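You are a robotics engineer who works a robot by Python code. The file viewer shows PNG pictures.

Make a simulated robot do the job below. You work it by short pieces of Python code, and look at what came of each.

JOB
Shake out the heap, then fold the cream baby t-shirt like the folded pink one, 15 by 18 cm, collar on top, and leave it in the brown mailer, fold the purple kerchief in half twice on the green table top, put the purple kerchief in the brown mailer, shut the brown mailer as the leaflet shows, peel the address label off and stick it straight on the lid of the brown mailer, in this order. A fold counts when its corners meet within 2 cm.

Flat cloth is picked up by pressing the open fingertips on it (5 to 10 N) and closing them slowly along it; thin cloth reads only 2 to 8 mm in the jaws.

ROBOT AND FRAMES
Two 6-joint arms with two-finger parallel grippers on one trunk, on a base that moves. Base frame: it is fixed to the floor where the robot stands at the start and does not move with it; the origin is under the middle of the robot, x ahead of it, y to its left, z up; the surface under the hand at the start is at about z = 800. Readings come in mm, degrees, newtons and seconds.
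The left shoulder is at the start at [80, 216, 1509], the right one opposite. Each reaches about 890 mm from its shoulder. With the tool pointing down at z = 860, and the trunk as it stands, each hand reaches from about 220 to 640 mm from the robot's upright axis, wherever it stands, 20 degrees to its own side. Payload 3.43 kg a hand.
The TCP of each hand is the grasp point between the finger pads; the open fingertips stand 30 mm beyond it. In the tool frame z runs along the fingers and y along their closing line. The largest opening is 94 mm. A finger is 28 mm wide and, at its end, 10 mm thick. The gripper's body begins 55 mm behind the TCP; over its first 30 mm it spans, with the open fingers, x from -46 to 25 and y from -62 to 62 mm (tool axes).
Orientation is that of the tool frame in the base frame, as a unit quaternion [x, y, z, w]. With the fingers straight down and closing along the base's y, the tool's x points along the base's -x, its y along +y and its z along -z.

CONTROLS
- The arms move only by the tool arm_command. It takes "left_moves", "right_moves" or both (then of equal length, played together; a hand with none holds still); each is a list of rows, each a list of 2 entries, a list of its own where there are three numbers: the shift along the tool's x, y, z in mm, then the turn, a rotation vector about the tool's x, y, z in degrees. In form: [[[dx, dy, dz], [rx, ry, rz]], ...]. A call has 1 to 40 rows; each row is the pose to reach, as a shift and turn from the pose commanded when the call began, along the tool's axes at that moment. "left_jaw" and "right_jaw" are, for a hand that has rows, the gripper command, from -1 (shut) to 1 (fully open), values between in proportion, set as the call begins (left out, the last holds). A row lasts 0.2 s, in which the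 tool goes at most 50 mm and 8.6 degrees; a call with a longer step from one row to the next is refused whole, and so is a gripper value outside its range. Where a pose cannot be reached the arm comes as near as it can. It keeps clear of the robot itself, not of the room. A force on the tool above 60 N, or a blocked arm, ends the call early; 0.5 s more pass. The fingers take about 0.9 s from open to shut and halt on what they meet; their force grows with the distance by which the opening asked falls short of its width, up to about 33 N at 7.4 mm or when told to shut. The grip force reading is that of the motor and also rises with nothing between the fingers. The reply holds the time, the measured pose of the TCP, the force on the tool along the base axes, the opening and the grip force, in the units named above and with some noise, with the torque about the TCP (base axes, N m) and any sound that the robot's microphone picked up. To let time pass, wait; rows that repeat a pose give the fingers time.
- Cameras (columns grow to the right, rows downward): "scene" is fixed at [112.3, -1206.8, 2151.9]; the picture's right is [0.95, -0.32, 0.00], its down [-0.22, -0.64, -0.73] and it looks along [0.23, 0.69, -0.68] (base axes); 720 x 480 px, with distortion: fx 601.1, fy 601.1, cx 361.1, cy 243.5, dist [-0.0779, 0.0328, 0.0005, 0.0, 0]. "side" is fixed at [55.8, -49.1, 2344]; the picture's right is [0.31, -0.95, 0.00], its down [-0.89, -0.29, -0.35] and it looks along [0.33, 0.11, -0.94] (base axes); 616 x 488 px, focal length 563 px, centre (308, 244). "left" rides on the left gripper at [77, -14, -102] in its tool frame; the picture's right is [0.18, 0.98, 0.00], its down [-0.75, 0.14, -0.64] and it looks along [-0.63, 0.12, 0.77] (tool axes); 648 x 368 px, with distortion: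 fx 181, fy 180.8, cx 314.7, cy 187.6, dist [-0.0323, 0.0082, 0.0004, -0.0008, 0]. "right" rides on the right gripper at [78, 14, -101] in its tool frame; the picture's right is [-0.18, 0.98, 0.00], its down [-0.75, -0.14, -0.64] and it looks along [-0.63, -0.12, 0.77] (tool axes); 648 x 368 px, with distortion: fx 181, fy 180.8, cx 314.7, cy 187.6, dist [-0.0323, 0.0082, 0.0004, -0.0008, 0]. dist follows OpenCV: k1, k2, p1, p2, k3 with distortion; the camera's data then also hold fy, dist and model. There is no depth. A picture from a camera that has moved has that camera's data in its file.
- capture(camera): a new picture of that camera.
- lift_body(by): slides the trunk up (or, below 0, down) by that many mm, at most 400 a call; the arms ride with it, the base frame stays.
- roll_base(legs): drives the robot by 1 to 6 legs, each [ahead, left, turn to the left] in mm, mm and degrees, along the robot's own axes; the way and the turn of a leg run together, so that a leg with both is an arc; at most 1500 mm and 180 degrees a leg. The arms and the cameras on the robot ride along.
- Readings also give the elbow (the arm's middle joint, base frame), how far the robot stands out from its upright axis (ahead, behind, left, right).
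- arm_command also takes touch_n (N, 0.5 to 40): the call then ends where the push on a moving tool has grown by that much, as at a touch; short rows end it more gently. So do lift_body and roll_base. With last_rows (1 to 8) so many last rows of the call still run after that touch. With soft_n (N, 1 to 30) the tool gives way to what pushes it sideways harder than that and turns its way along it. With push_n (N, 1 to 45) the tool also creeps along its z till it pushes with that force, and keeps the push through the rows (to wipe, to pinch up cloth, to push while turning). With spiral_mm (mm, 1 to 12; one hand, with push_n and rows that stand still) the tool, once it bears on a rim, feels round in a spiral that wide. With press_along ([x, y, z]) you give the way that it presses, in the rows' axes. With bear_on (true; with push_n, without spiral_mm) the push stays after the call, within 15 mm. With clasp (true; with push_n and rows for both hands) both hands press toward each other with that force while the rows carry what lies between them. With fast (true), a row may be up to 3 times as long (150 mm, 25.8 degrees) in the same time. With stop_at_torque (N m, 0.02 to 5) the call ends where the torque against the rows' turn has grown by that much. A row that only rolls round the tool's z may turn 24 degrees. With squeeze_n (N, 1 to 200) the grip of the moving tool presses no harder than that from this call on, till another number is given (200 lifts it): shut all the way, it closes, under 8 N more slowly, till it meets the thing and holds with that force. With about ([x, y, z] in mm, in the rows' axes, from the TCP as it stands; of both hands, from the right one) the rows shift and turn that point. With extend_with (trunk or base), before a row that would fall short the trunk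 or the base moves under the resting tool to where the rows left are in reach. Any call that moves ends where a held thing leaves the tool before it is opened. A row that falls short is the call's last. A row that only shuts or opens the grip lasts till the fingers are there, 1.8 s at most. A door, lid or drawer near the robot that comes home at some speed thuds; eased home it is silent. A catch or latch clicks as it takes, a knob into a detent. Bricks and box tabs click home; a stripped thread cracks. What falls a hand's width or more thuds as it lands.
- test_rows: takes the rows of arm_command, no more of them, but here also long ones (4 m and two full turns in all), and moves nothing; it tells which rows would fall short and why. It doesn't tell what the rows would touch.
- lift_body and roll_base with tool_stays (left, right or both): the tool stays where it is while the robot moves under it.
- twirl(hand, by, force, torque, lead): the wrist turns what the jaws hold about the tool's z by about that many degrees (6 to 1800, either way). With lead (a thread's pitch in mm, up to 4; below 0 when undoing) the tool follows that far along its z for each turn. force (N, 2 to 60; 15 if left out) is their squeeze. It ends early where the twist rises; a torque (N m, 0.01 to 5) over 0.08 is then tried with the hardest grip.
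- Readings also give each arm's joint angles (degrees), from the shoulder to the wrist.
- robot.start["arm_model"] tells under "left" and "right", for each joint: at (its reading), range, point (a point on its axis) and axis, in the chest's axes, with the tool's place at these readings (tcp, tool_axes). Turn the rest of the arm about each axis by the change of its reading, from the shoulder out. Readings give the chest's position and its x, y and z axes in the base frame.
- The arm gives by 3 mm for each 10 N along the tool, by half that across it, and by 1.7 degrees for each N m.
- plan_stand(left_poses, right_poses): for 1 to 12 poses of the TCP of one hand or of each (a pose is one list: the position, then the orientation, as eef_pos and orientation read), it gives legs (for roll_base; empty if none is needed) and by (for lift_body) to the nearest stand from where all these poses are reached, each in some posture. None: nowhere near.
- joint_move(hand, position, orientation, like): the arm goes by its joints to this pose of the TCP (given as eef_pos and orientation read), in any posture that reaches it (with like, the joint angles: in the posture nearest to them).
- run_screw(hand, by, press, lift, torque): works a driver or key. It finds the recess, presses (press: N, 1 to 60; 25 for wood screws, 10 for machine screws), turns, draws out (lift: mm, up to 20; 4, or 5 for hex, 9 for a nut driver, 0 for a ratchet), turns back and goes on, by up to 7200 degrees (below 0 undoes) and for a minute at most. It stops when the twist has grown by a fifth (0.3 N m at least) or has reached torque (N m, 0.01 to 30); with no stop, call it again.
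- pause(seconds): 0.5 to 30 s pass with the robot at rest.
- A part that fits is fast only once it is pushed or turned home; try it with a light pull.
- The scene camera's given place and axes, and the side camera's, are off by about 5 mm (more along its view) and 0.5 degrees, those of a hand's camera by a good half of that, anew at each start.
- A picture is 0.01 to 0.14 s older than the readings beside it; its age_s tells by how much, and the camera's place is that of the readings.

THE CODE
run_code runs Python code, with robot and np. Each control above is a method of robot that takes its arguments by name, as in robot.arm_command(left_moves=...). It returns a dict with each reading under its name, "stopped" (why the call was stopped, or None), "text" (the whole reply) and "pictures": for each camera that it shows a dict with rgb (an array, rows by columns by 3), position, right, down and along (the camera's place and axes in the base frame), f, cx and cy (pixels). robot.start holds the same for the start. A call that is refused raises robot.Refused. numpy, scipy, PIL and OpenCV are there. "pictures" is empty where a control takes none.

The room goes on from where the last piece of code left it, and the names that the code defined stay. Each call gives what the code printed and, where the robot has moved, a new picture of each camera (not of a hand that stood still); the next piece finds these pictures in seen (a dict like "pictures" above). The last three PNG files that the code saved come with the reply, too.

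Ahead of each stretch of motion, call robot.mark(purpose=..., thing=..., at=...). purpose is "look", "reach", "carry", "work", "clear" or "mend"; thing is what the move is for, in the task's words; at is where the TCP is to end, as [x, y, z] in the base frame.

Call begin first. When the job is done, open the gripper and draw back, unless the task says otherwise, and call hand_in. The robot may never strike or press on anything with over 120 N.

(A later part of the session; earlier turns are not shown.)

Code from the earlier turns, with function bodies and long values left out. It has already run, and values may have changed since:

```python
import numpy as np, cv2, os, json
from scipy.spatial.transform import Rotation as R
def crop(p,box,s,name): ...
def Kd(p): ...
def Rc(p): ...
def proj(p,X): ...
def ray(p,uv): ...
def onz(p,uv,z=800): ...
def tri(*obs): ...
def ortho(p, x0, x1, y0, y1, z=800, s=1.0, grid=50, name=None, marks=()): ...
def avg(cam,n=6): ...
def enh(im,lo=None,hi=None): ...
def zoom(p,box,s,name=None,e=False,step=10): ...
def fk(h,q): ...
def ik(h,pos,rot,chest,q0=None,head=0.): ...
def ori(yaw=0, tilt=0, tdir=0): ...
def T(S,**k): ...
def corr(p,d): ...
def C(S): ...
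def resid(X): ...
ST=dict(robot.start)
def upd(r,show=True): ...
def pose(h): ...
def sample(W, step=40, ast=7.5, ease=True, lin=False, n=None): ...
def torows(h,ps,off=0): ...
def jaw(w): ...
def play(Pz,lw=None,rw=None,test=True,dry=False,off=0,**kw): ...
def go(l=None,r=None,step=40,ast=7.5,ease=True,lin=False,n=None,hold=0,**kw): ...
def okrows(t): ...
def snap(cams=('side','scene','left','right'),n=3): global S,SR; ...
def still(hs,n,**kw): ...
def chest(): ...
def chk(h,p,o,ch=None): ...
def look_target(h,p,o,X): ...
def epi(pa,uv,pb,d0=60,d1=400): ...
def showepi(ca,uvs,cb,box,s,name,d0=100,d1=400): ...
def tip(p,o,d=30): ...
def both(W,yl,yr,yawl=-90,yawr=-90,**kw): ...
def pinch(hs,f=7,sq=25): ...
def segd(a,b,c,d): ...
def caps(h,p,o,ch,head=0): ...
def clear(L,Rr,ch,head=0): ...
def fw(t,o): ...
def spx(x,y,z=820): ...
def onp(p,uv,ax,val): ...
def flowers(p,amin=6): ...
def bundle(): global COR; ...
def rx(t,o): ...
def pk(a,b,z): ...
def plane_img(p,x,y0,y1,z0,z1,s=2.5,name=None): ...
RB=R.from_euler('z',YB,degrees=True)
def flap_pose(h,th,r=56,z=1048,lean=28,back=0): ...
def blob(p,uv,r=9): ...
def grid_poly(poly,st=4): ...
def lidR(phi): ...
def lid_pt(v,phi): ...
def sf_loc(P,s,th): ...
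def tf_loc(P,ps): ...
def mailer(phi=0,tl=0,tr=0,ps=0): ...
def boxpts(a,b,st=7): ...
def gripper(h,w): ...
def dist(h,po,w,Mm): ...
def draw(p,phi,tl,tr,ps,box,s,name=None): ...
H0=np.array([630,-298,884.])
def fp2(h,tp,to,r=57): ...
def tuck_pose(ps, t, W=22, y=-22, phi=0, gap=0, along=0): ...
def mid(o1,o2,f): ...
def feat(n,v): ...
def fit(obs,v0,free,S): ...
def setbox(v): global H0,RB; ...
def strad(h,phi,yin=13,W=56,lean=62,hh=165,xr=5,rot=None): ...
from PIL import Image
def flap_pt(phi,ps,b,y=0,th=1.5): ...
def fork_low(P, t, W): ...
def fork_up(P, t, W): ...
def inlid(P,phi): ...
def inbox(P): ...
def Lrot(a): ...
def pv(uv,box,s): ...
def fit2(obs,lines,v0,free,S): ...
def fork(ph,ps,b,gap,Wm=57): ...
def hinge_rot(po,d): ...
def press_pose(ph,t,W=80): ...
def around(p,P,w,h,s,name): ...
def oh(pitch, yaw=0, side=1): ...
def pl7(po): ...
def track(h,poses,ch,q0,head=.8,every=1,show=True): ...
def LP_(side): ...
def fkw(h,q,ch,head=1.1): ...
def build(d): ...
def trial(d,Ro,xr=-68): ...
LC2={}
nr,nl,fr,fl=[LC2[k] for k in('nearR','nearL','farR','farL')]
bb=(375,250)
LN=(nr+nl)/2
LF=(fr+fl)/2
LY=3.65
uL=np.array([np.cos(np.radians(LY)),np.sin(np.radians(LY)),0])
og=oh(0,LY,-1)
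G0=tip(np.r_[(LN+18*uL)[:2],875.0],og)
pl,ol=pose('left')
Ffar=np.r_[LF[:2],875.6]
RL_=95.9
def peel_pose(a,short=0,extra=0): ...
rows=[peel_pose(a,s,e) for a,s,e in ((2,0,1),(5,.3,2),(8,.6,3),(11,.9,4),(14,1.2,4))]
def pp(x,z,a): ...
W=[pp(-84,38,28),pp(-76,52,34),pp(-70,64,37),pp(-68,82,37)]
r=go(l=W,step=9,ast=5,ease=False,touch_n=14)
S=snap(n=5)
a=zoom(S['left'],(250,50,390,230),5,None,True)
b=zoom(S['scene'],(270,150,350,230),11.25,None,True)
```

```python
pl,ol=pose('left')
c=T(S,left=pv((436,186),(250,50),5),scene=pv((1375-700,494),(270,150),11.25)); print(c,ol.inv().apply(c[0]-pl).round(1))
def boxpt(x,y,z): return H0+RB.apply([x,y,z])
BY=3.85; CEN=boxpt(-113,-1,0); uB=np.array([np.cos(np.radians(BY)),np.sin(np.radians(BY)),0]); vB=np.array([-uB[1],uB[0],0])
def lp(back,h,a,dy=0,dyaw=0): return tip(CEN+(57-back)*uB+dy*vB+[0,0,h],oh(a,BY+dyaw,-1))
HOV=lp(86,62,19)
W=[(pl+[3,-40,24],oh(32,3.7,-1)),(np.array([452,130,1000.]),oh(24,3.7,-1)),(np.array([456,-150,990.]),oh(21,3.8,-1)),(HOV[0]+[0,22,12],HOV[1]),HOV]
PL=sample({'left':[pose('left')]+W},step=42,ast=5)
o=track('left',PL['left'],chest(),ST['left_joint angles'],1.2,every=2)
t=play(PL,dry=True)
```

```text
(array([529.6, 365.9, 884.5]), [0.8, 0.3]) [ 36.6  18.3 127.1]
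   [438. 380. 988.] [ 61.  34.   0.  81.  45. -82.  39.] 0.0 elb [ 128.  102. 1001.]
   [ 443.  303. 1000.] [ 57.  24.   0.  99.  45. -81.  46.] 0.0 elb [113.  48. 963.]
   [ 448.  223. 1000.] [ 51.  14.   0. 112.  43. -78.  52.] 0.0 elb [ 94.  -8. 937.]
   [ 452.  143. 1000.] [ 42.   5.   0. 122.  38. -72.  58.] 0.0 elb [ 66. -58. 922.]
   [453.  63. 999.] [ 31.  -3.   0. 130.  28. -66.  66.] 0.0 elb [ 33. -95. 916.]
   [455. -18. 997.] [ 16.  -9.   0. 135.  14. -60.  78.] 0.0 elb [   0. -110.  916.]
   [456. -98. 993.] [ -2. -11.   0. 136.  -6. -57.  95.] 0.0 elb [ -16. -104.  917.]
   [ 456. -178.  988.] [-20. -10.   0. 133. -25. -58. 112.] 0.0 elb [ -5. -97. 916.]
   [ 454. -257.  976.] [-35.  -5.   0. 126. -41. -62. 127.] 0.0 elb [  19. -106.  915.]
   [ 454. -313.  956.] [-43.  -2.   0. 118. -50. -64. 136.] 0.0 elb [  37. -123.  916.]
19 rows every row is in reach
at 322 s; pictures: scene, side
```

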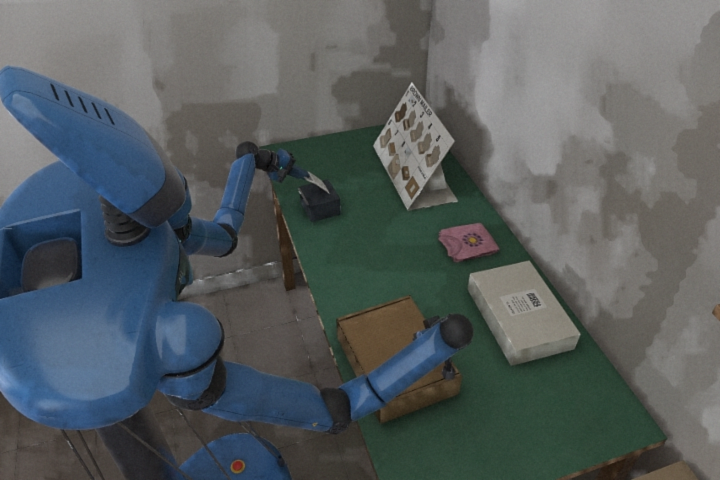

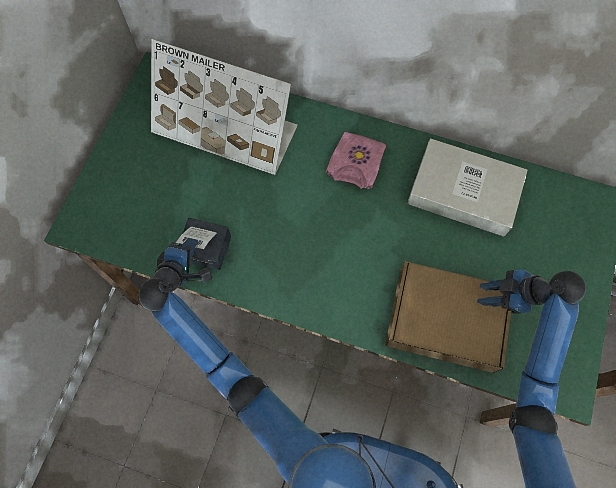

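```python
HOV=lp(85,67,19)
W=[(pl+[3,-40,24],oh(32,3.7,-1)),(np.array([452,130,1000.]),oh(24,3.7,-1)),(np.array([456,-150,992.]),oh(21,3.8,-1)),(HOV[0]+[0,22,10],HOV[1]),HOV]
robot.mark(purpose='carry',thing='address label',at=HOV[0].tolist())
r=go(l=W,step=40,ast=5)
S=snap(n=8); SH=S
zoom(S['right'],(200,0,560,200),3.5,'/tmp/a.png',True)
zoom(S['side'],(375,250,525,385),7,'/tmp/b.png',True)
a=zoom(S['left'],(250,50,390,230),5,None,True); b=zoom(S['scene'],(340,300,420,380),11.25,None,True)
Image.fromarray(np.hstack([a,b])).save('/tmp/c.png')
```

```text
t=326.7 stop=None
 l [ 453.5 -313.4  962.1] F[-3.1  0.8  2.8] w=0.3 g=19.1 q=[-44.  -1.   0. 118. -50. -64. 136.]
 r [ 561.1 -375.2  971.7] F[-1.2  1.2 -0.8] w=30.1 g=0.1 q=[  -3.   37.    0.   83.   38. -113.  -72.]
at 327 s; pictures: scene, left, side, a.png, b.png, c.png
```

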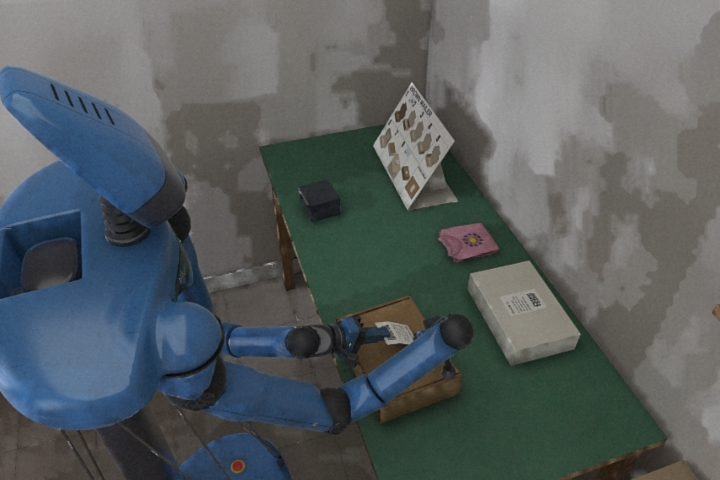

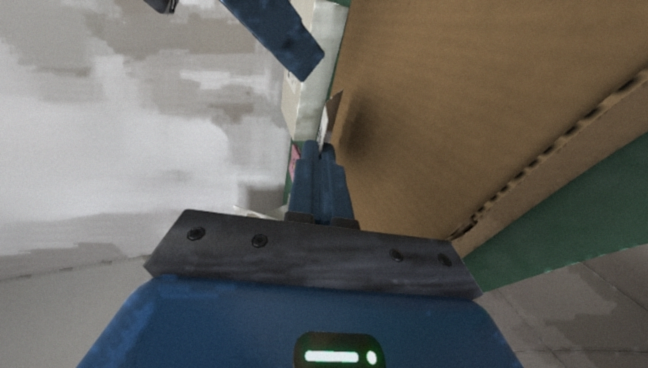

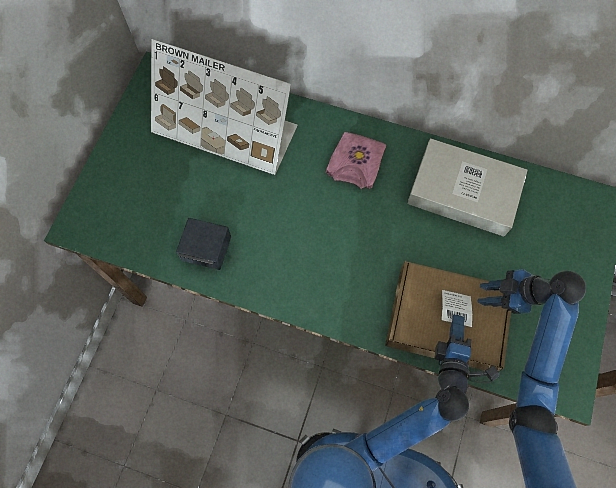

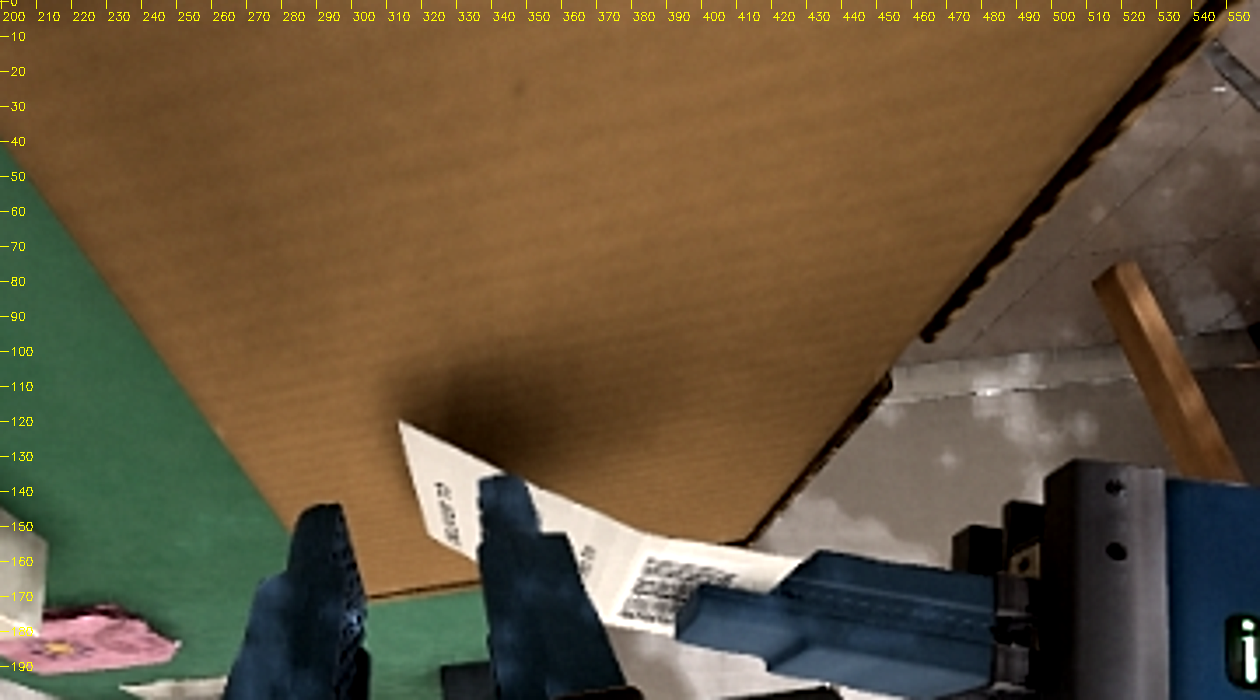

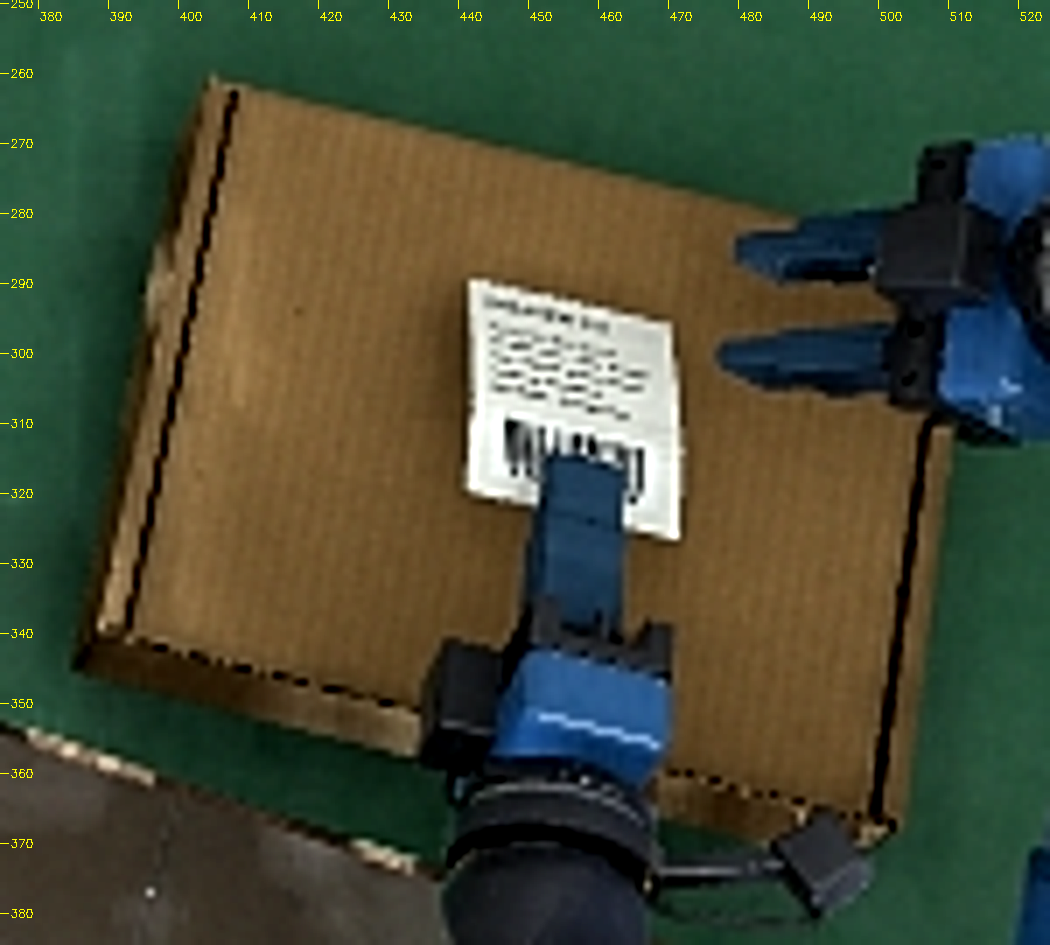

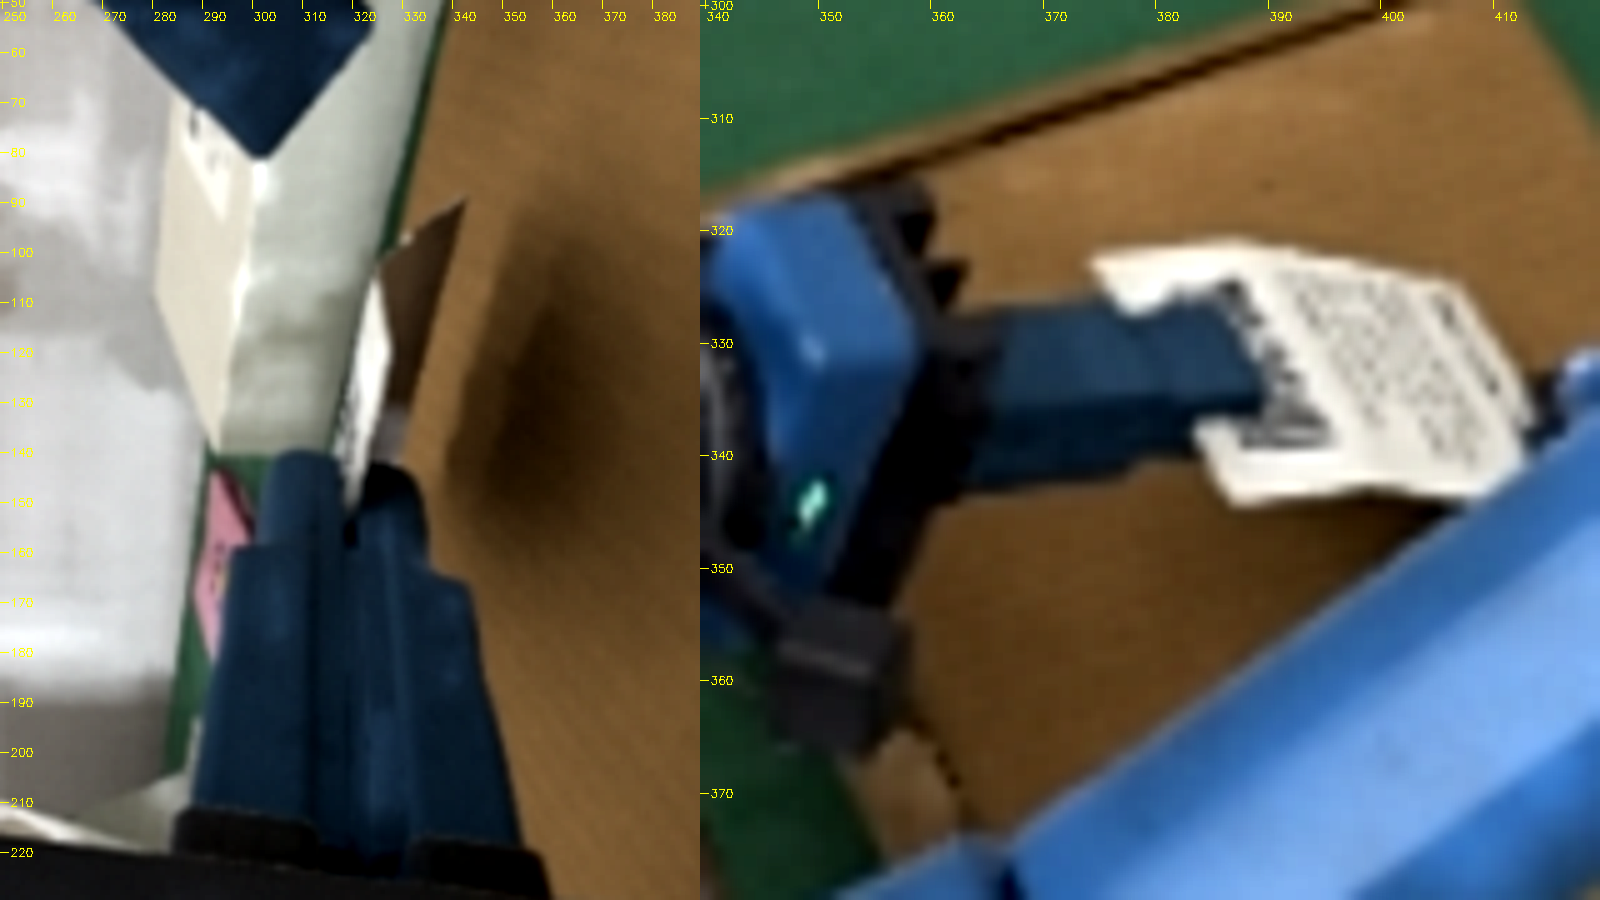

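```python
br=(200,0)
fR=T(S,right=pv((398,419),br,3.5),side=pv((672,323),bb,7),left=pv((467,197),(250,50),5))
fL=T(S,right=pv((428,533),br,3.5),side=pv((468,278),bb,7))
print(fR,fL)
RL2=R.from_euler('z',BY,degrees=True)
def inl(P): return RL2.inv().apply(np.array(P)-CEN)
print('far corners',inl(fR[0]).round(1),inl(fL[0]).round(1))
pl,ol=pose('left'); print('in tool',ol.inv().apply(fR[0]-pl).round(1),ol.inv().apply(fL[0]-pl).round(1))
zn=(pl+ol.apply([0,0,12]))[2]
print('near corners',[inl(onz(S['side'],pv(u_,bb,7),zn)).round(1) for u_ in((682,541),(467,492))])
for nm,uv in (('rear',(30,175)),('rear',(280,518)),('left',(375,597)),('left',(470,583)),('front',(1195,5)),('front',(925,333)),('front',(748,541))): print(nm,inl(onz(S['right'],pv(uv,br,3.5),882.5)).round(1))
for nm,uv in (('RL',(235,86)),('FL',(127,636)),('FR',(876,823)),('Rr',(930,415)),('rear',(780,213))): print(nm,inl(onz(S['side'],pv(uv,bb,7),882.5)).round(1))
```

```text
(array([ 563.4, -341.9,  900.2]), [0.3, 0.1, 0.2]) (array([ 557.7, -264.6,  898. ]), [0.1, 0.0])
far corners [ 50.  -35.8  16.2] [49.6 41.7 14. ]
in tool [ 36.3  23.7 121.8] [-41.2  26.  122.4]
near corners [array([-48.1, -37.8,  74.2]), array([-49.3,  39.3,  74.2])]
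rear [ 110.8 -107.4   -1.5]
rear [110.2  39.7  -1.5]
left [ 89.8 142.6  -1.5]
left [ 35.8 140.5  -1.5]
front [-106.3  -92.2   -1.5]
front [-109.1  -13.4   -1.5]
front [-109.5  132.7   -1.5]
RL [109.3 140.2  -1.5]
FL [-113.   139.3   -1.5]
FR [-113.2 -139.7   -1.5]
Rr [  44.4 -139.9   -1.5]
rear [110.  -73.7  -1.5]
at 327 s; pictures: none, as the robot has not moved
```

```python
ZL=-1.5
def lq(back,h,a): return lp(back+1.5,h+ZL,a,dy=-1.2,dyaw=-.5)
Rp=RL2*ori(90,31,82)
def rp(x,y,h,o=None):
    o=Rp if o is None else o
    cs=o.apply([[sx,sy,30] for sx in(-14,14) for sy in(-7,7)]); lo_=cs[np.argsort(cs[:,2])[:2]].mean(0)
    return (CEN+x*uB+y*vB+[0,0,ZL+h]-lo_,o)
WL=[lq(79,52,19),lq(86.4,41,18),lq(91,30,17),lq(93.4,18,16)]
pr,orr=pose('right'); Rt=rp(37,0,14)
WR=[(pr+(Rt[0]-pr)*f+[0,0,dz],mid(orr,Rp,f)) for f,dz in((.2,2),(.45,5),(.72,5))]+[Rt]
G=gripper('left',10); Q=np.vstack([inl(WL[-1][0]+WL[-1][1].apply(G[k])) for k in G]); over=Q[(Q[:,0]>-117)&(abs(Q[:,1])<152)]; print('lowest over box',(over[:,2]-ZL).min().round(1),'nearest below rim',Q[Q[:,2]<0][:,0].max().round())
robot.mark(purpose='carry',thing='address label',at=WL[-1][0].tolist())
r=go(l=WL,r=WR,step=12,rw=4)
S=snap(n=8)
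zoom(S['right'],(200,0,560,200),3.5,'/tmp/a.png',True)
zoom(S['side'],(375,250,525,385),7,'/tmp/b.png',True)
a=zoom(S['left'],(250,50,390,230),5,None,True); b=zoom(S['scene'],(340,300,420,380),11.25,None,True)
Image.fromarray(np.hstack([a,b])).save('/tmp/c.png')
```

```text
lowest over box 2.8 nearest below rim -132.0
t=328.7 stop=None
 l [ 444.3 -314.8  909.2] F[-3.9 -1.9  1.6] w=0.3 g=19.2 q=[-45.  -5.   0. 111. -57. -57. 148.]
 r [ 545.6 -310.7  929.1] F[-1.5  1.2 -0.4] w=3.8 g=0.0 q=[ -12.   32.    0.   85.   30. -105.  -70.]
at 329 s; pictures: scene, right, left, side, a.png, b.png, c.png
```

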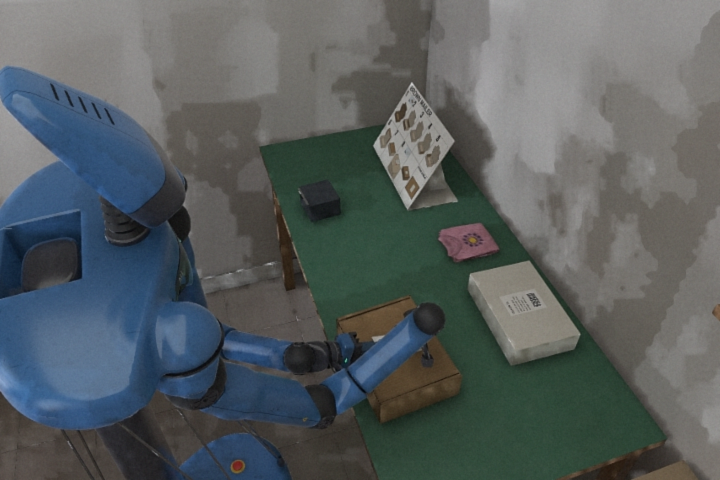

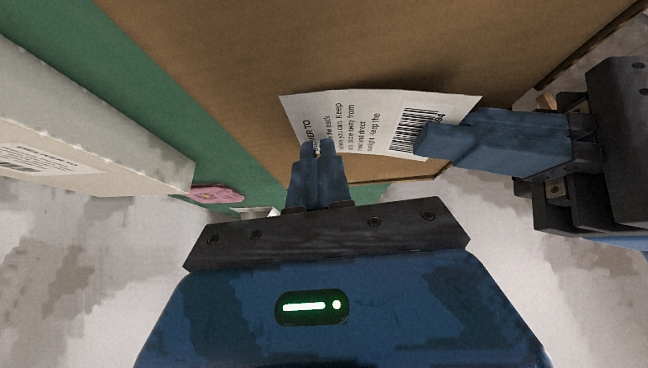

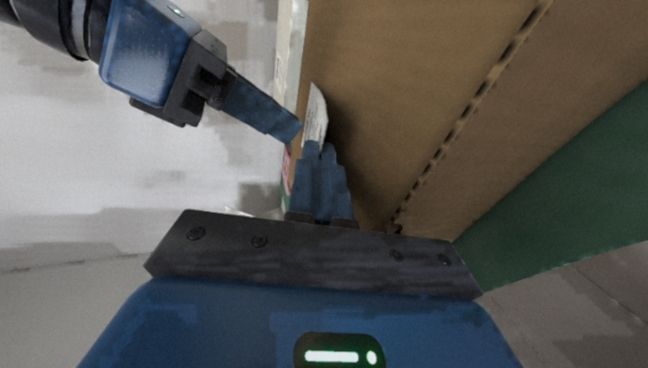

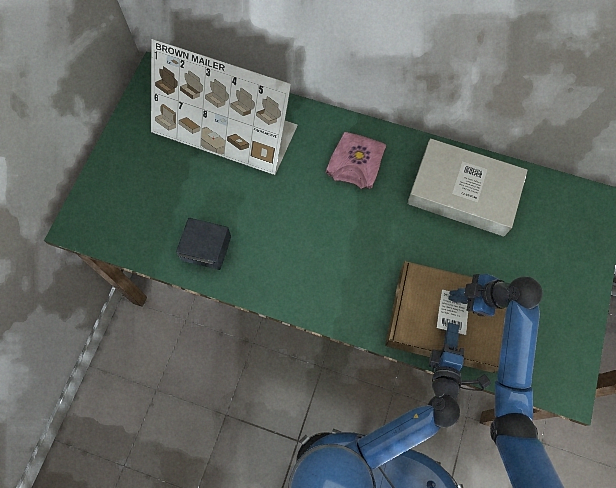

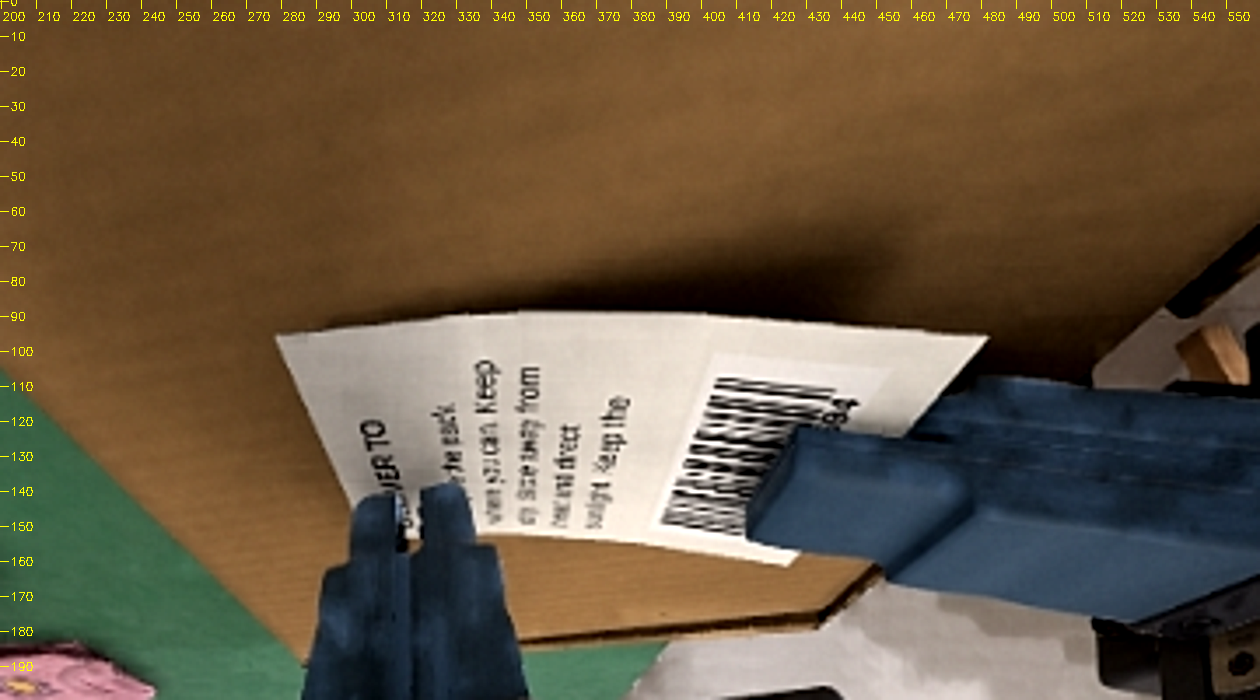

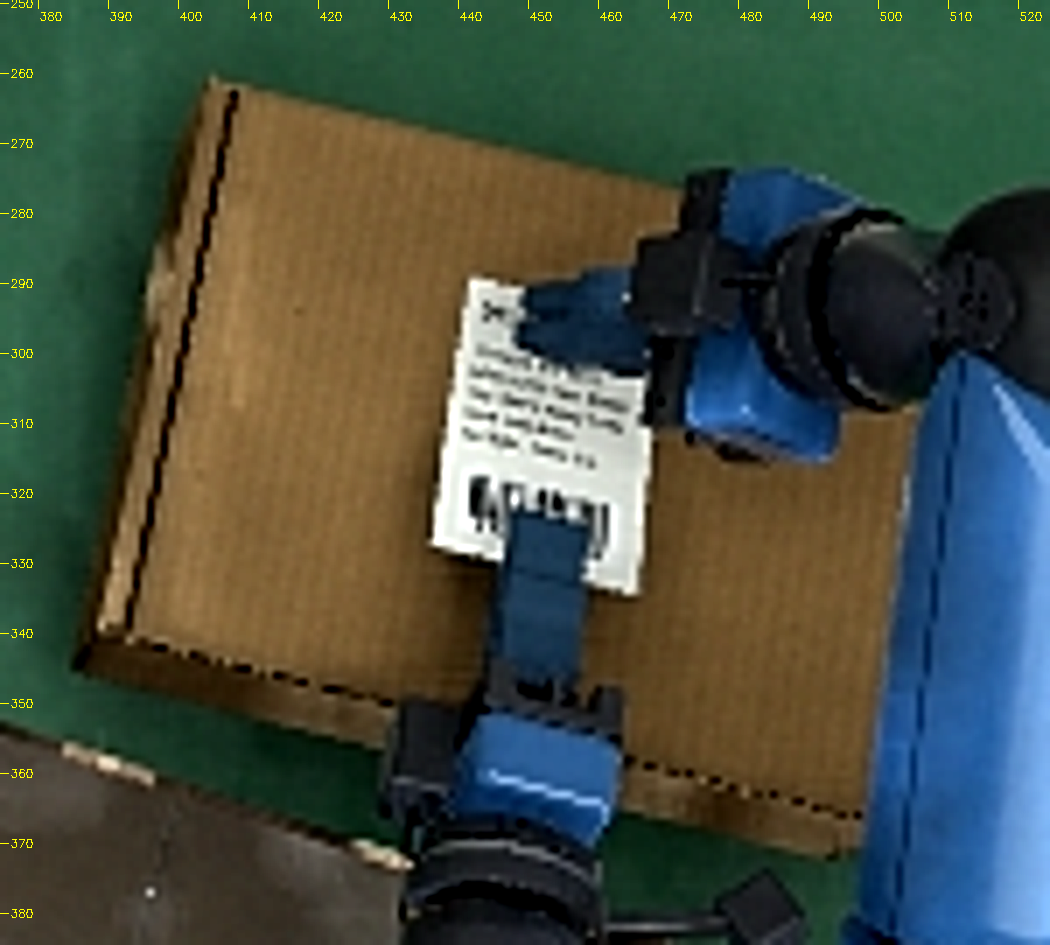

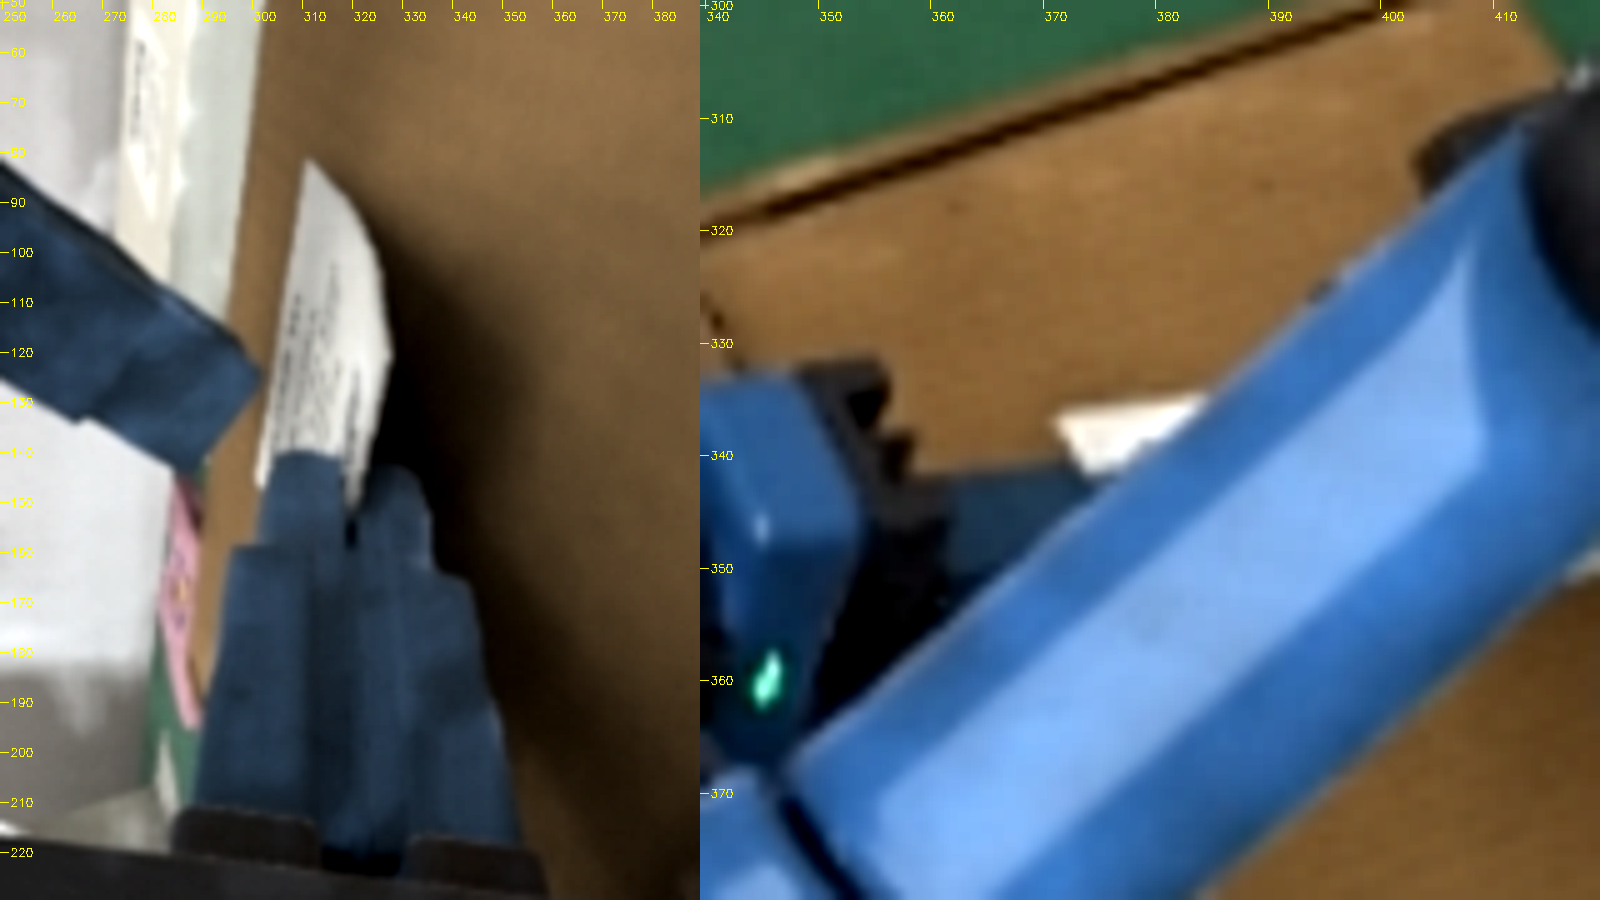

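```python
pl,ol=pose('left'); zn=(pl+ol.apply([0,0,12]))[2]
print('farR',inl(onz(S['right'],pv((275,336),br,3.5),882.7)).round(1),'farL',inl(onz(S['side'],pv((470,277),bb,7),882.7)).round(1))
print('near',inl(T(S,right=pv((990,336),br,3.5),side=pv((638,597),bb,7))[0]).round(1),inl(T(S,right=pv((789,567),br,3.5),side=pv((430,546),bb,7))[0]).round(1))
rows=[rp(37,0,h) for h in (9,4.5,1,-2,-4.5,-7)]
robot.mark(purpose='work',thing='address label',at=rp(37,0,0)[0].tolist())
r=play({'right':rows},touch_n=7); print(r['text'][:120]); print(pose('right')[0]-rp(37,0,0)[0])
S=snap(n=5)
zoom(S['right'],(200,0,560,200),3.5,'/tmp/a.png',True)
zoom(S['left'],(250,50,390,230),5,'/tmp/c.png',True)
```

```text
farR [ 56.  -34.6  -1.3] farL [55.2 38.4 -1.3]
near [-57.1 -36.8  21.4] [-57.   40.   20.5]
t=330.3 stop=stopped in row 6 (right hand): the force on the tool changed by as much as was asked; the commanded pose now lies on the row's line, as far along as the tool got
 l [ 444.6 -314.9  909. ] F[-4.4 -0.5  1.9] w=0.3 g=19.5 q=[-45.  -5.   0. 111. -57. -57. 148.]
 r [ 545.4 -310.6  918.1] F[-1.3  0.   0.3] w=3.8 g=0.1 q=[ -12.   32.    0.   84.   30. -103.  -70.]
time: 330.3
left_eef_pos: [444.6, -314.9, 909.0]
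left_orientation: [0.583, -0.549, 0.412, -0.434]
left_force: [-4.4, -0.
[-0.3771555  -0.12564411  2.74462034]
at 330 s; pictures: scene, right, side, a.png, c.png
```

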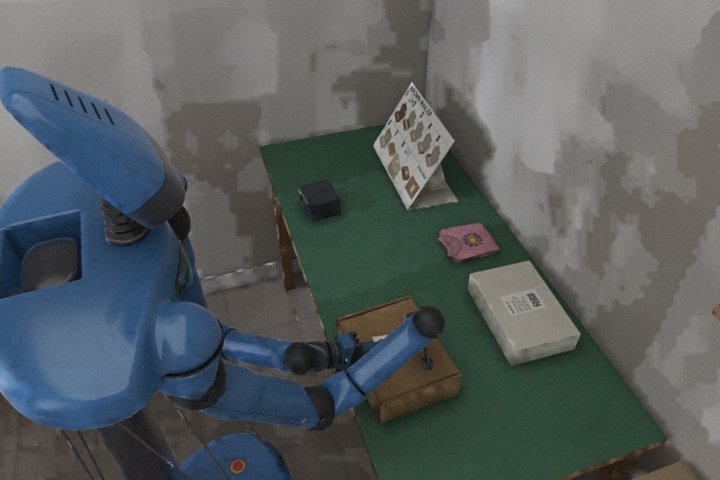

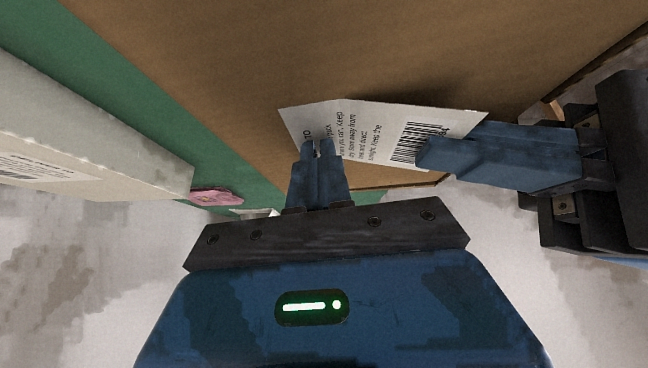

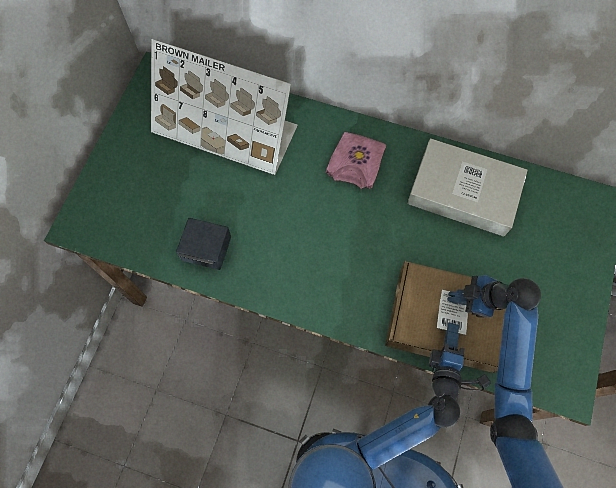

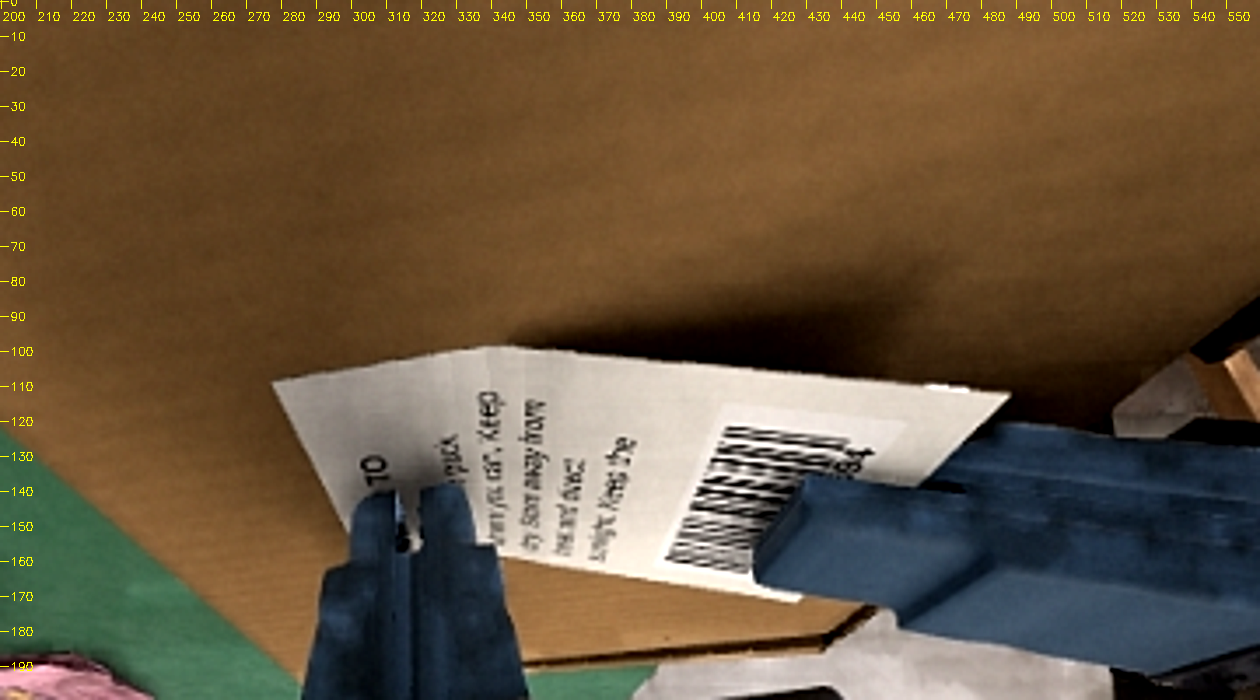

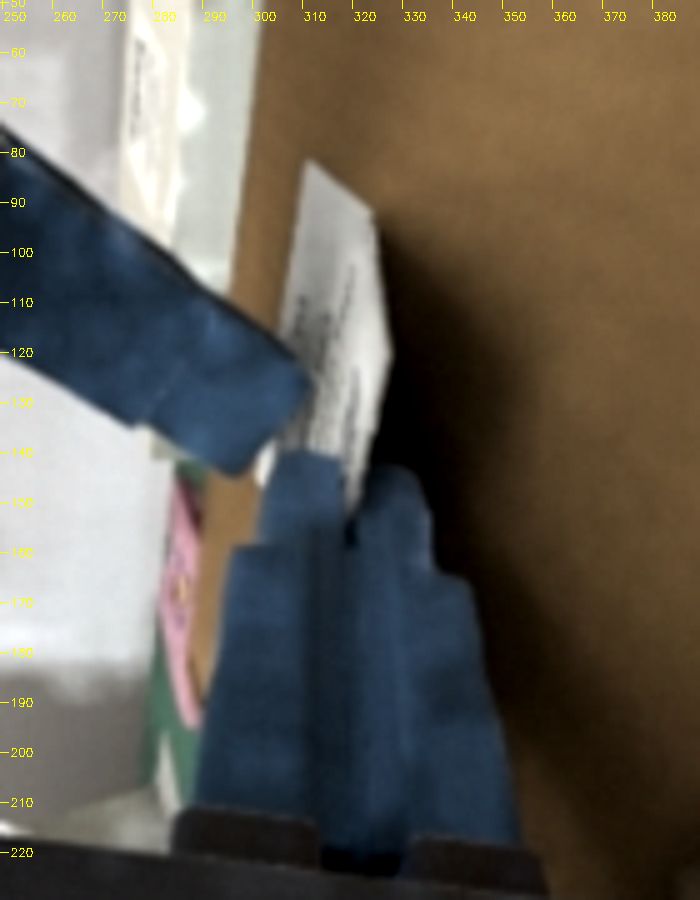

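```python
pl,ol=pose('left'); zt=ol.apply([0,0,1])
hold=rp(37,0,-1.5)
l0=(pl+[0,0,2.5],ol)
Lrows=[l0,l0,l0,(l0[0]-8*zt,ol),(l0[0]-20*zt,ol),(l0[0]-34*zt+[0,2,2],ol)]
park=(np.array([405,-90,985.]),oh(22,3.5,-1))
more=sample({'left':[Lrows[-1],(Lrows[-1][0]+[-8,45,30],mid(ol,park[1],.4)),park]},step=40)['left']
Lrows+=more
robot.mark(purpose='clear',thing='address label',at=park[0].tolist())
r=play({'left':Lrows,'right':[hold]*len(Lrows)},lw=12); print(r['text'][:60])
S=snap(n=5)
zoom(S['right'],(200,0,560,200),3.5,'/tmp/a.png',True)
print(pose('right')[0]-rp(37,0,0)[0])
```

```text
t=333.9 stop=None
 l [405.6 -90.3 985.1] F[-1.2  0.5  2.5] w=12.2 g=0.1 q=[ -0. -20.   0. 142.  -3. -53.  93.]
 r [ 545.2 -310.6  917.9] F[-2.6  0.   7.3] w=3.5 g=0.1 q=[ -12.   32.    0.   84.   30. -103.  -70.]
time: 333.9
left_eef_pos: [405.6, -90.3, 985.1]
left_orienta
[-0.5771555  -0.12564411  2.54462034]
at 334 s; pictures: scene, left, side, a.png
```

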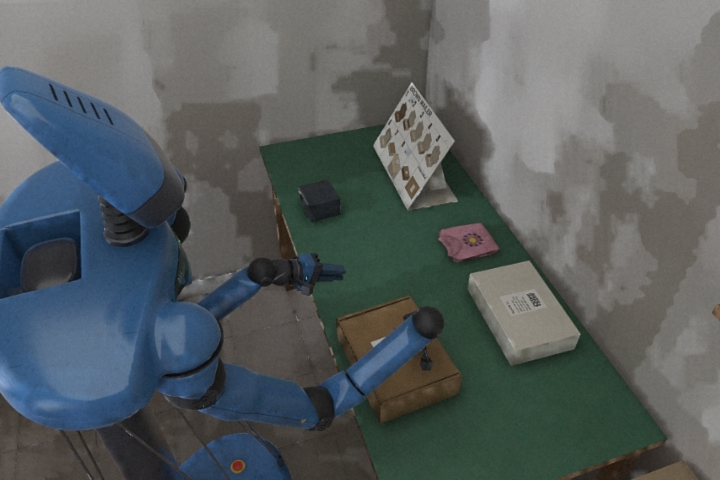

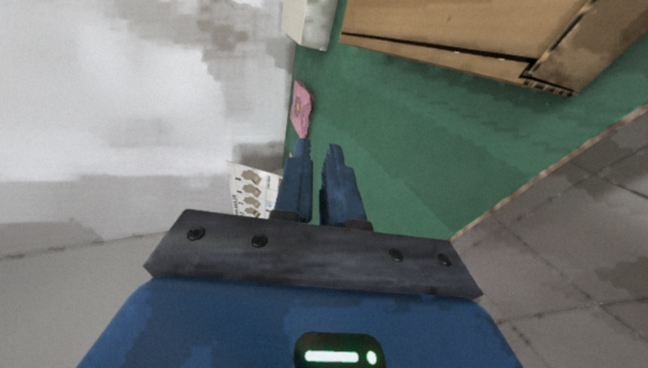

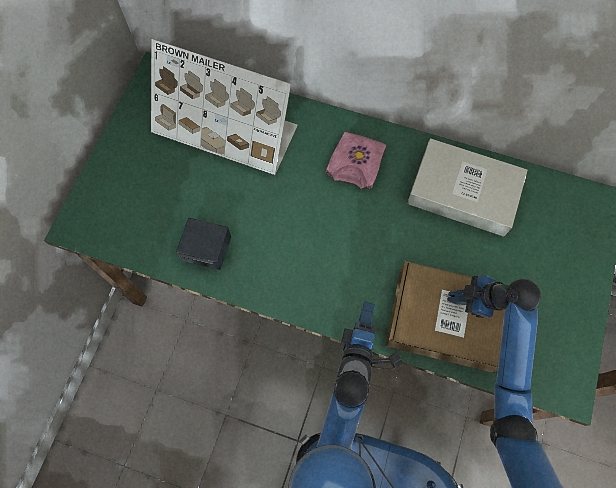

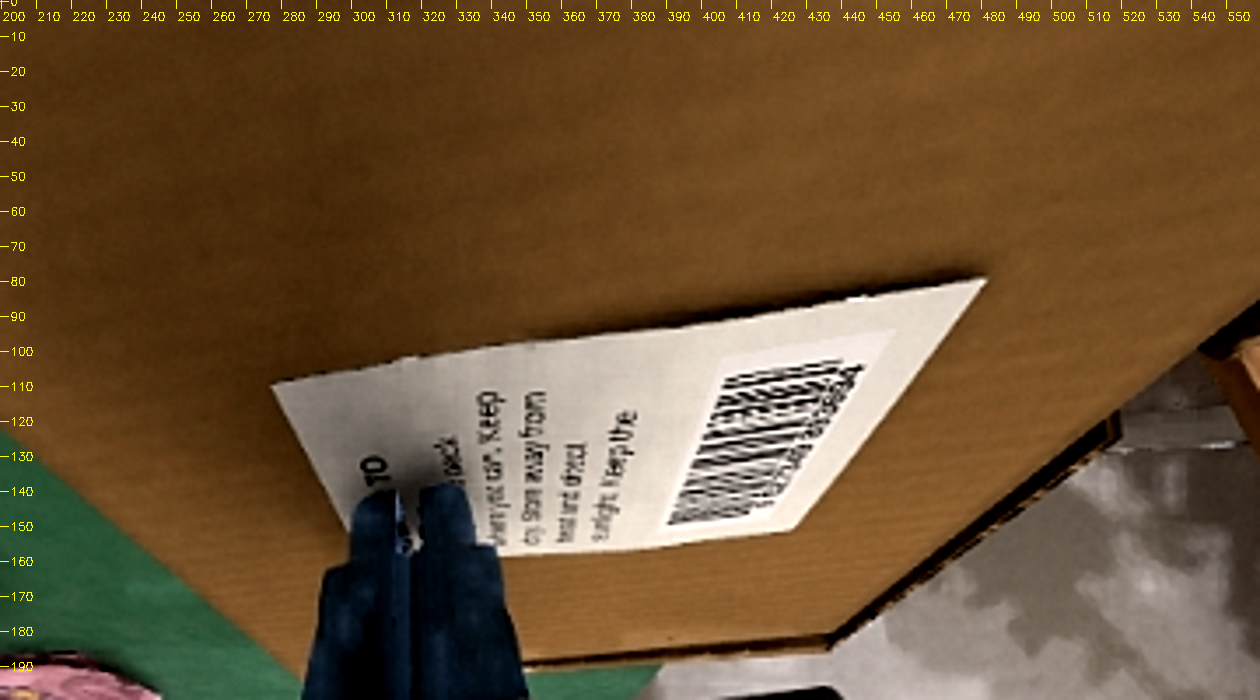

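```python
Rq=RL2*ori(90,31,89)
for x0,x1 in ((37,0),(0,-39)):
    rows=[rp(x0-2,0,10,Rq),rp((x0+x1)/2,0,14,Rq),rp(x1+1,0,10,Rq),rp(x1,0,3,Rq),rp(x1,0,-2,Rq),rp(x1,0,-2,Rq)]
    robot.mark(purpose='work',thing='address label',at=rp(x1,0,2,Rq)[0].tolist())
    r=play({'right':rows},**({'rw':9} if x1==0 else {})); print(pose('right')[0]-rp(x1,0,0,Rq)[0])
    if r['stopped']: break
S=snap(n=5)
zoom(S['right'],(140,0,500,200),3.5,'/tmp/a.png',True)
```

```text
t=335.3 stop=None
 l [404.3 -90.4 985.3] F[-2.4 -0.8  1.3] w=12.2 g=0.1 q=[ -0. -20.   0. 142.  -3. -53.  93.]
 r [ 511.5 -313.1  917. ] F[-3.1  1.3 15.9] w=9.1 g=0.0 q=[ -12.   29.    0.   88.   32. -108.  -68.]
[ 0.51021374 -0.09801639  1.57554613]
t=336.5 stop=None
 l [404.2 -90.  985.2] F[-2.3  1.2  2.7] w=12.2 g=0.0 q=[ -0. -20.   0. 142.  -3. -53.  93.]
 r [ 472.2 -314.9  916.1] F[-0.8  2.6 20.4] w=9.1 g=0.0 q=[ -13.   23.    0.   98.   33. -110.  -65.]
[0.12220062 0.72062383 0.67554613]
at 337 s; pictures: scene, right, side, a.png
```

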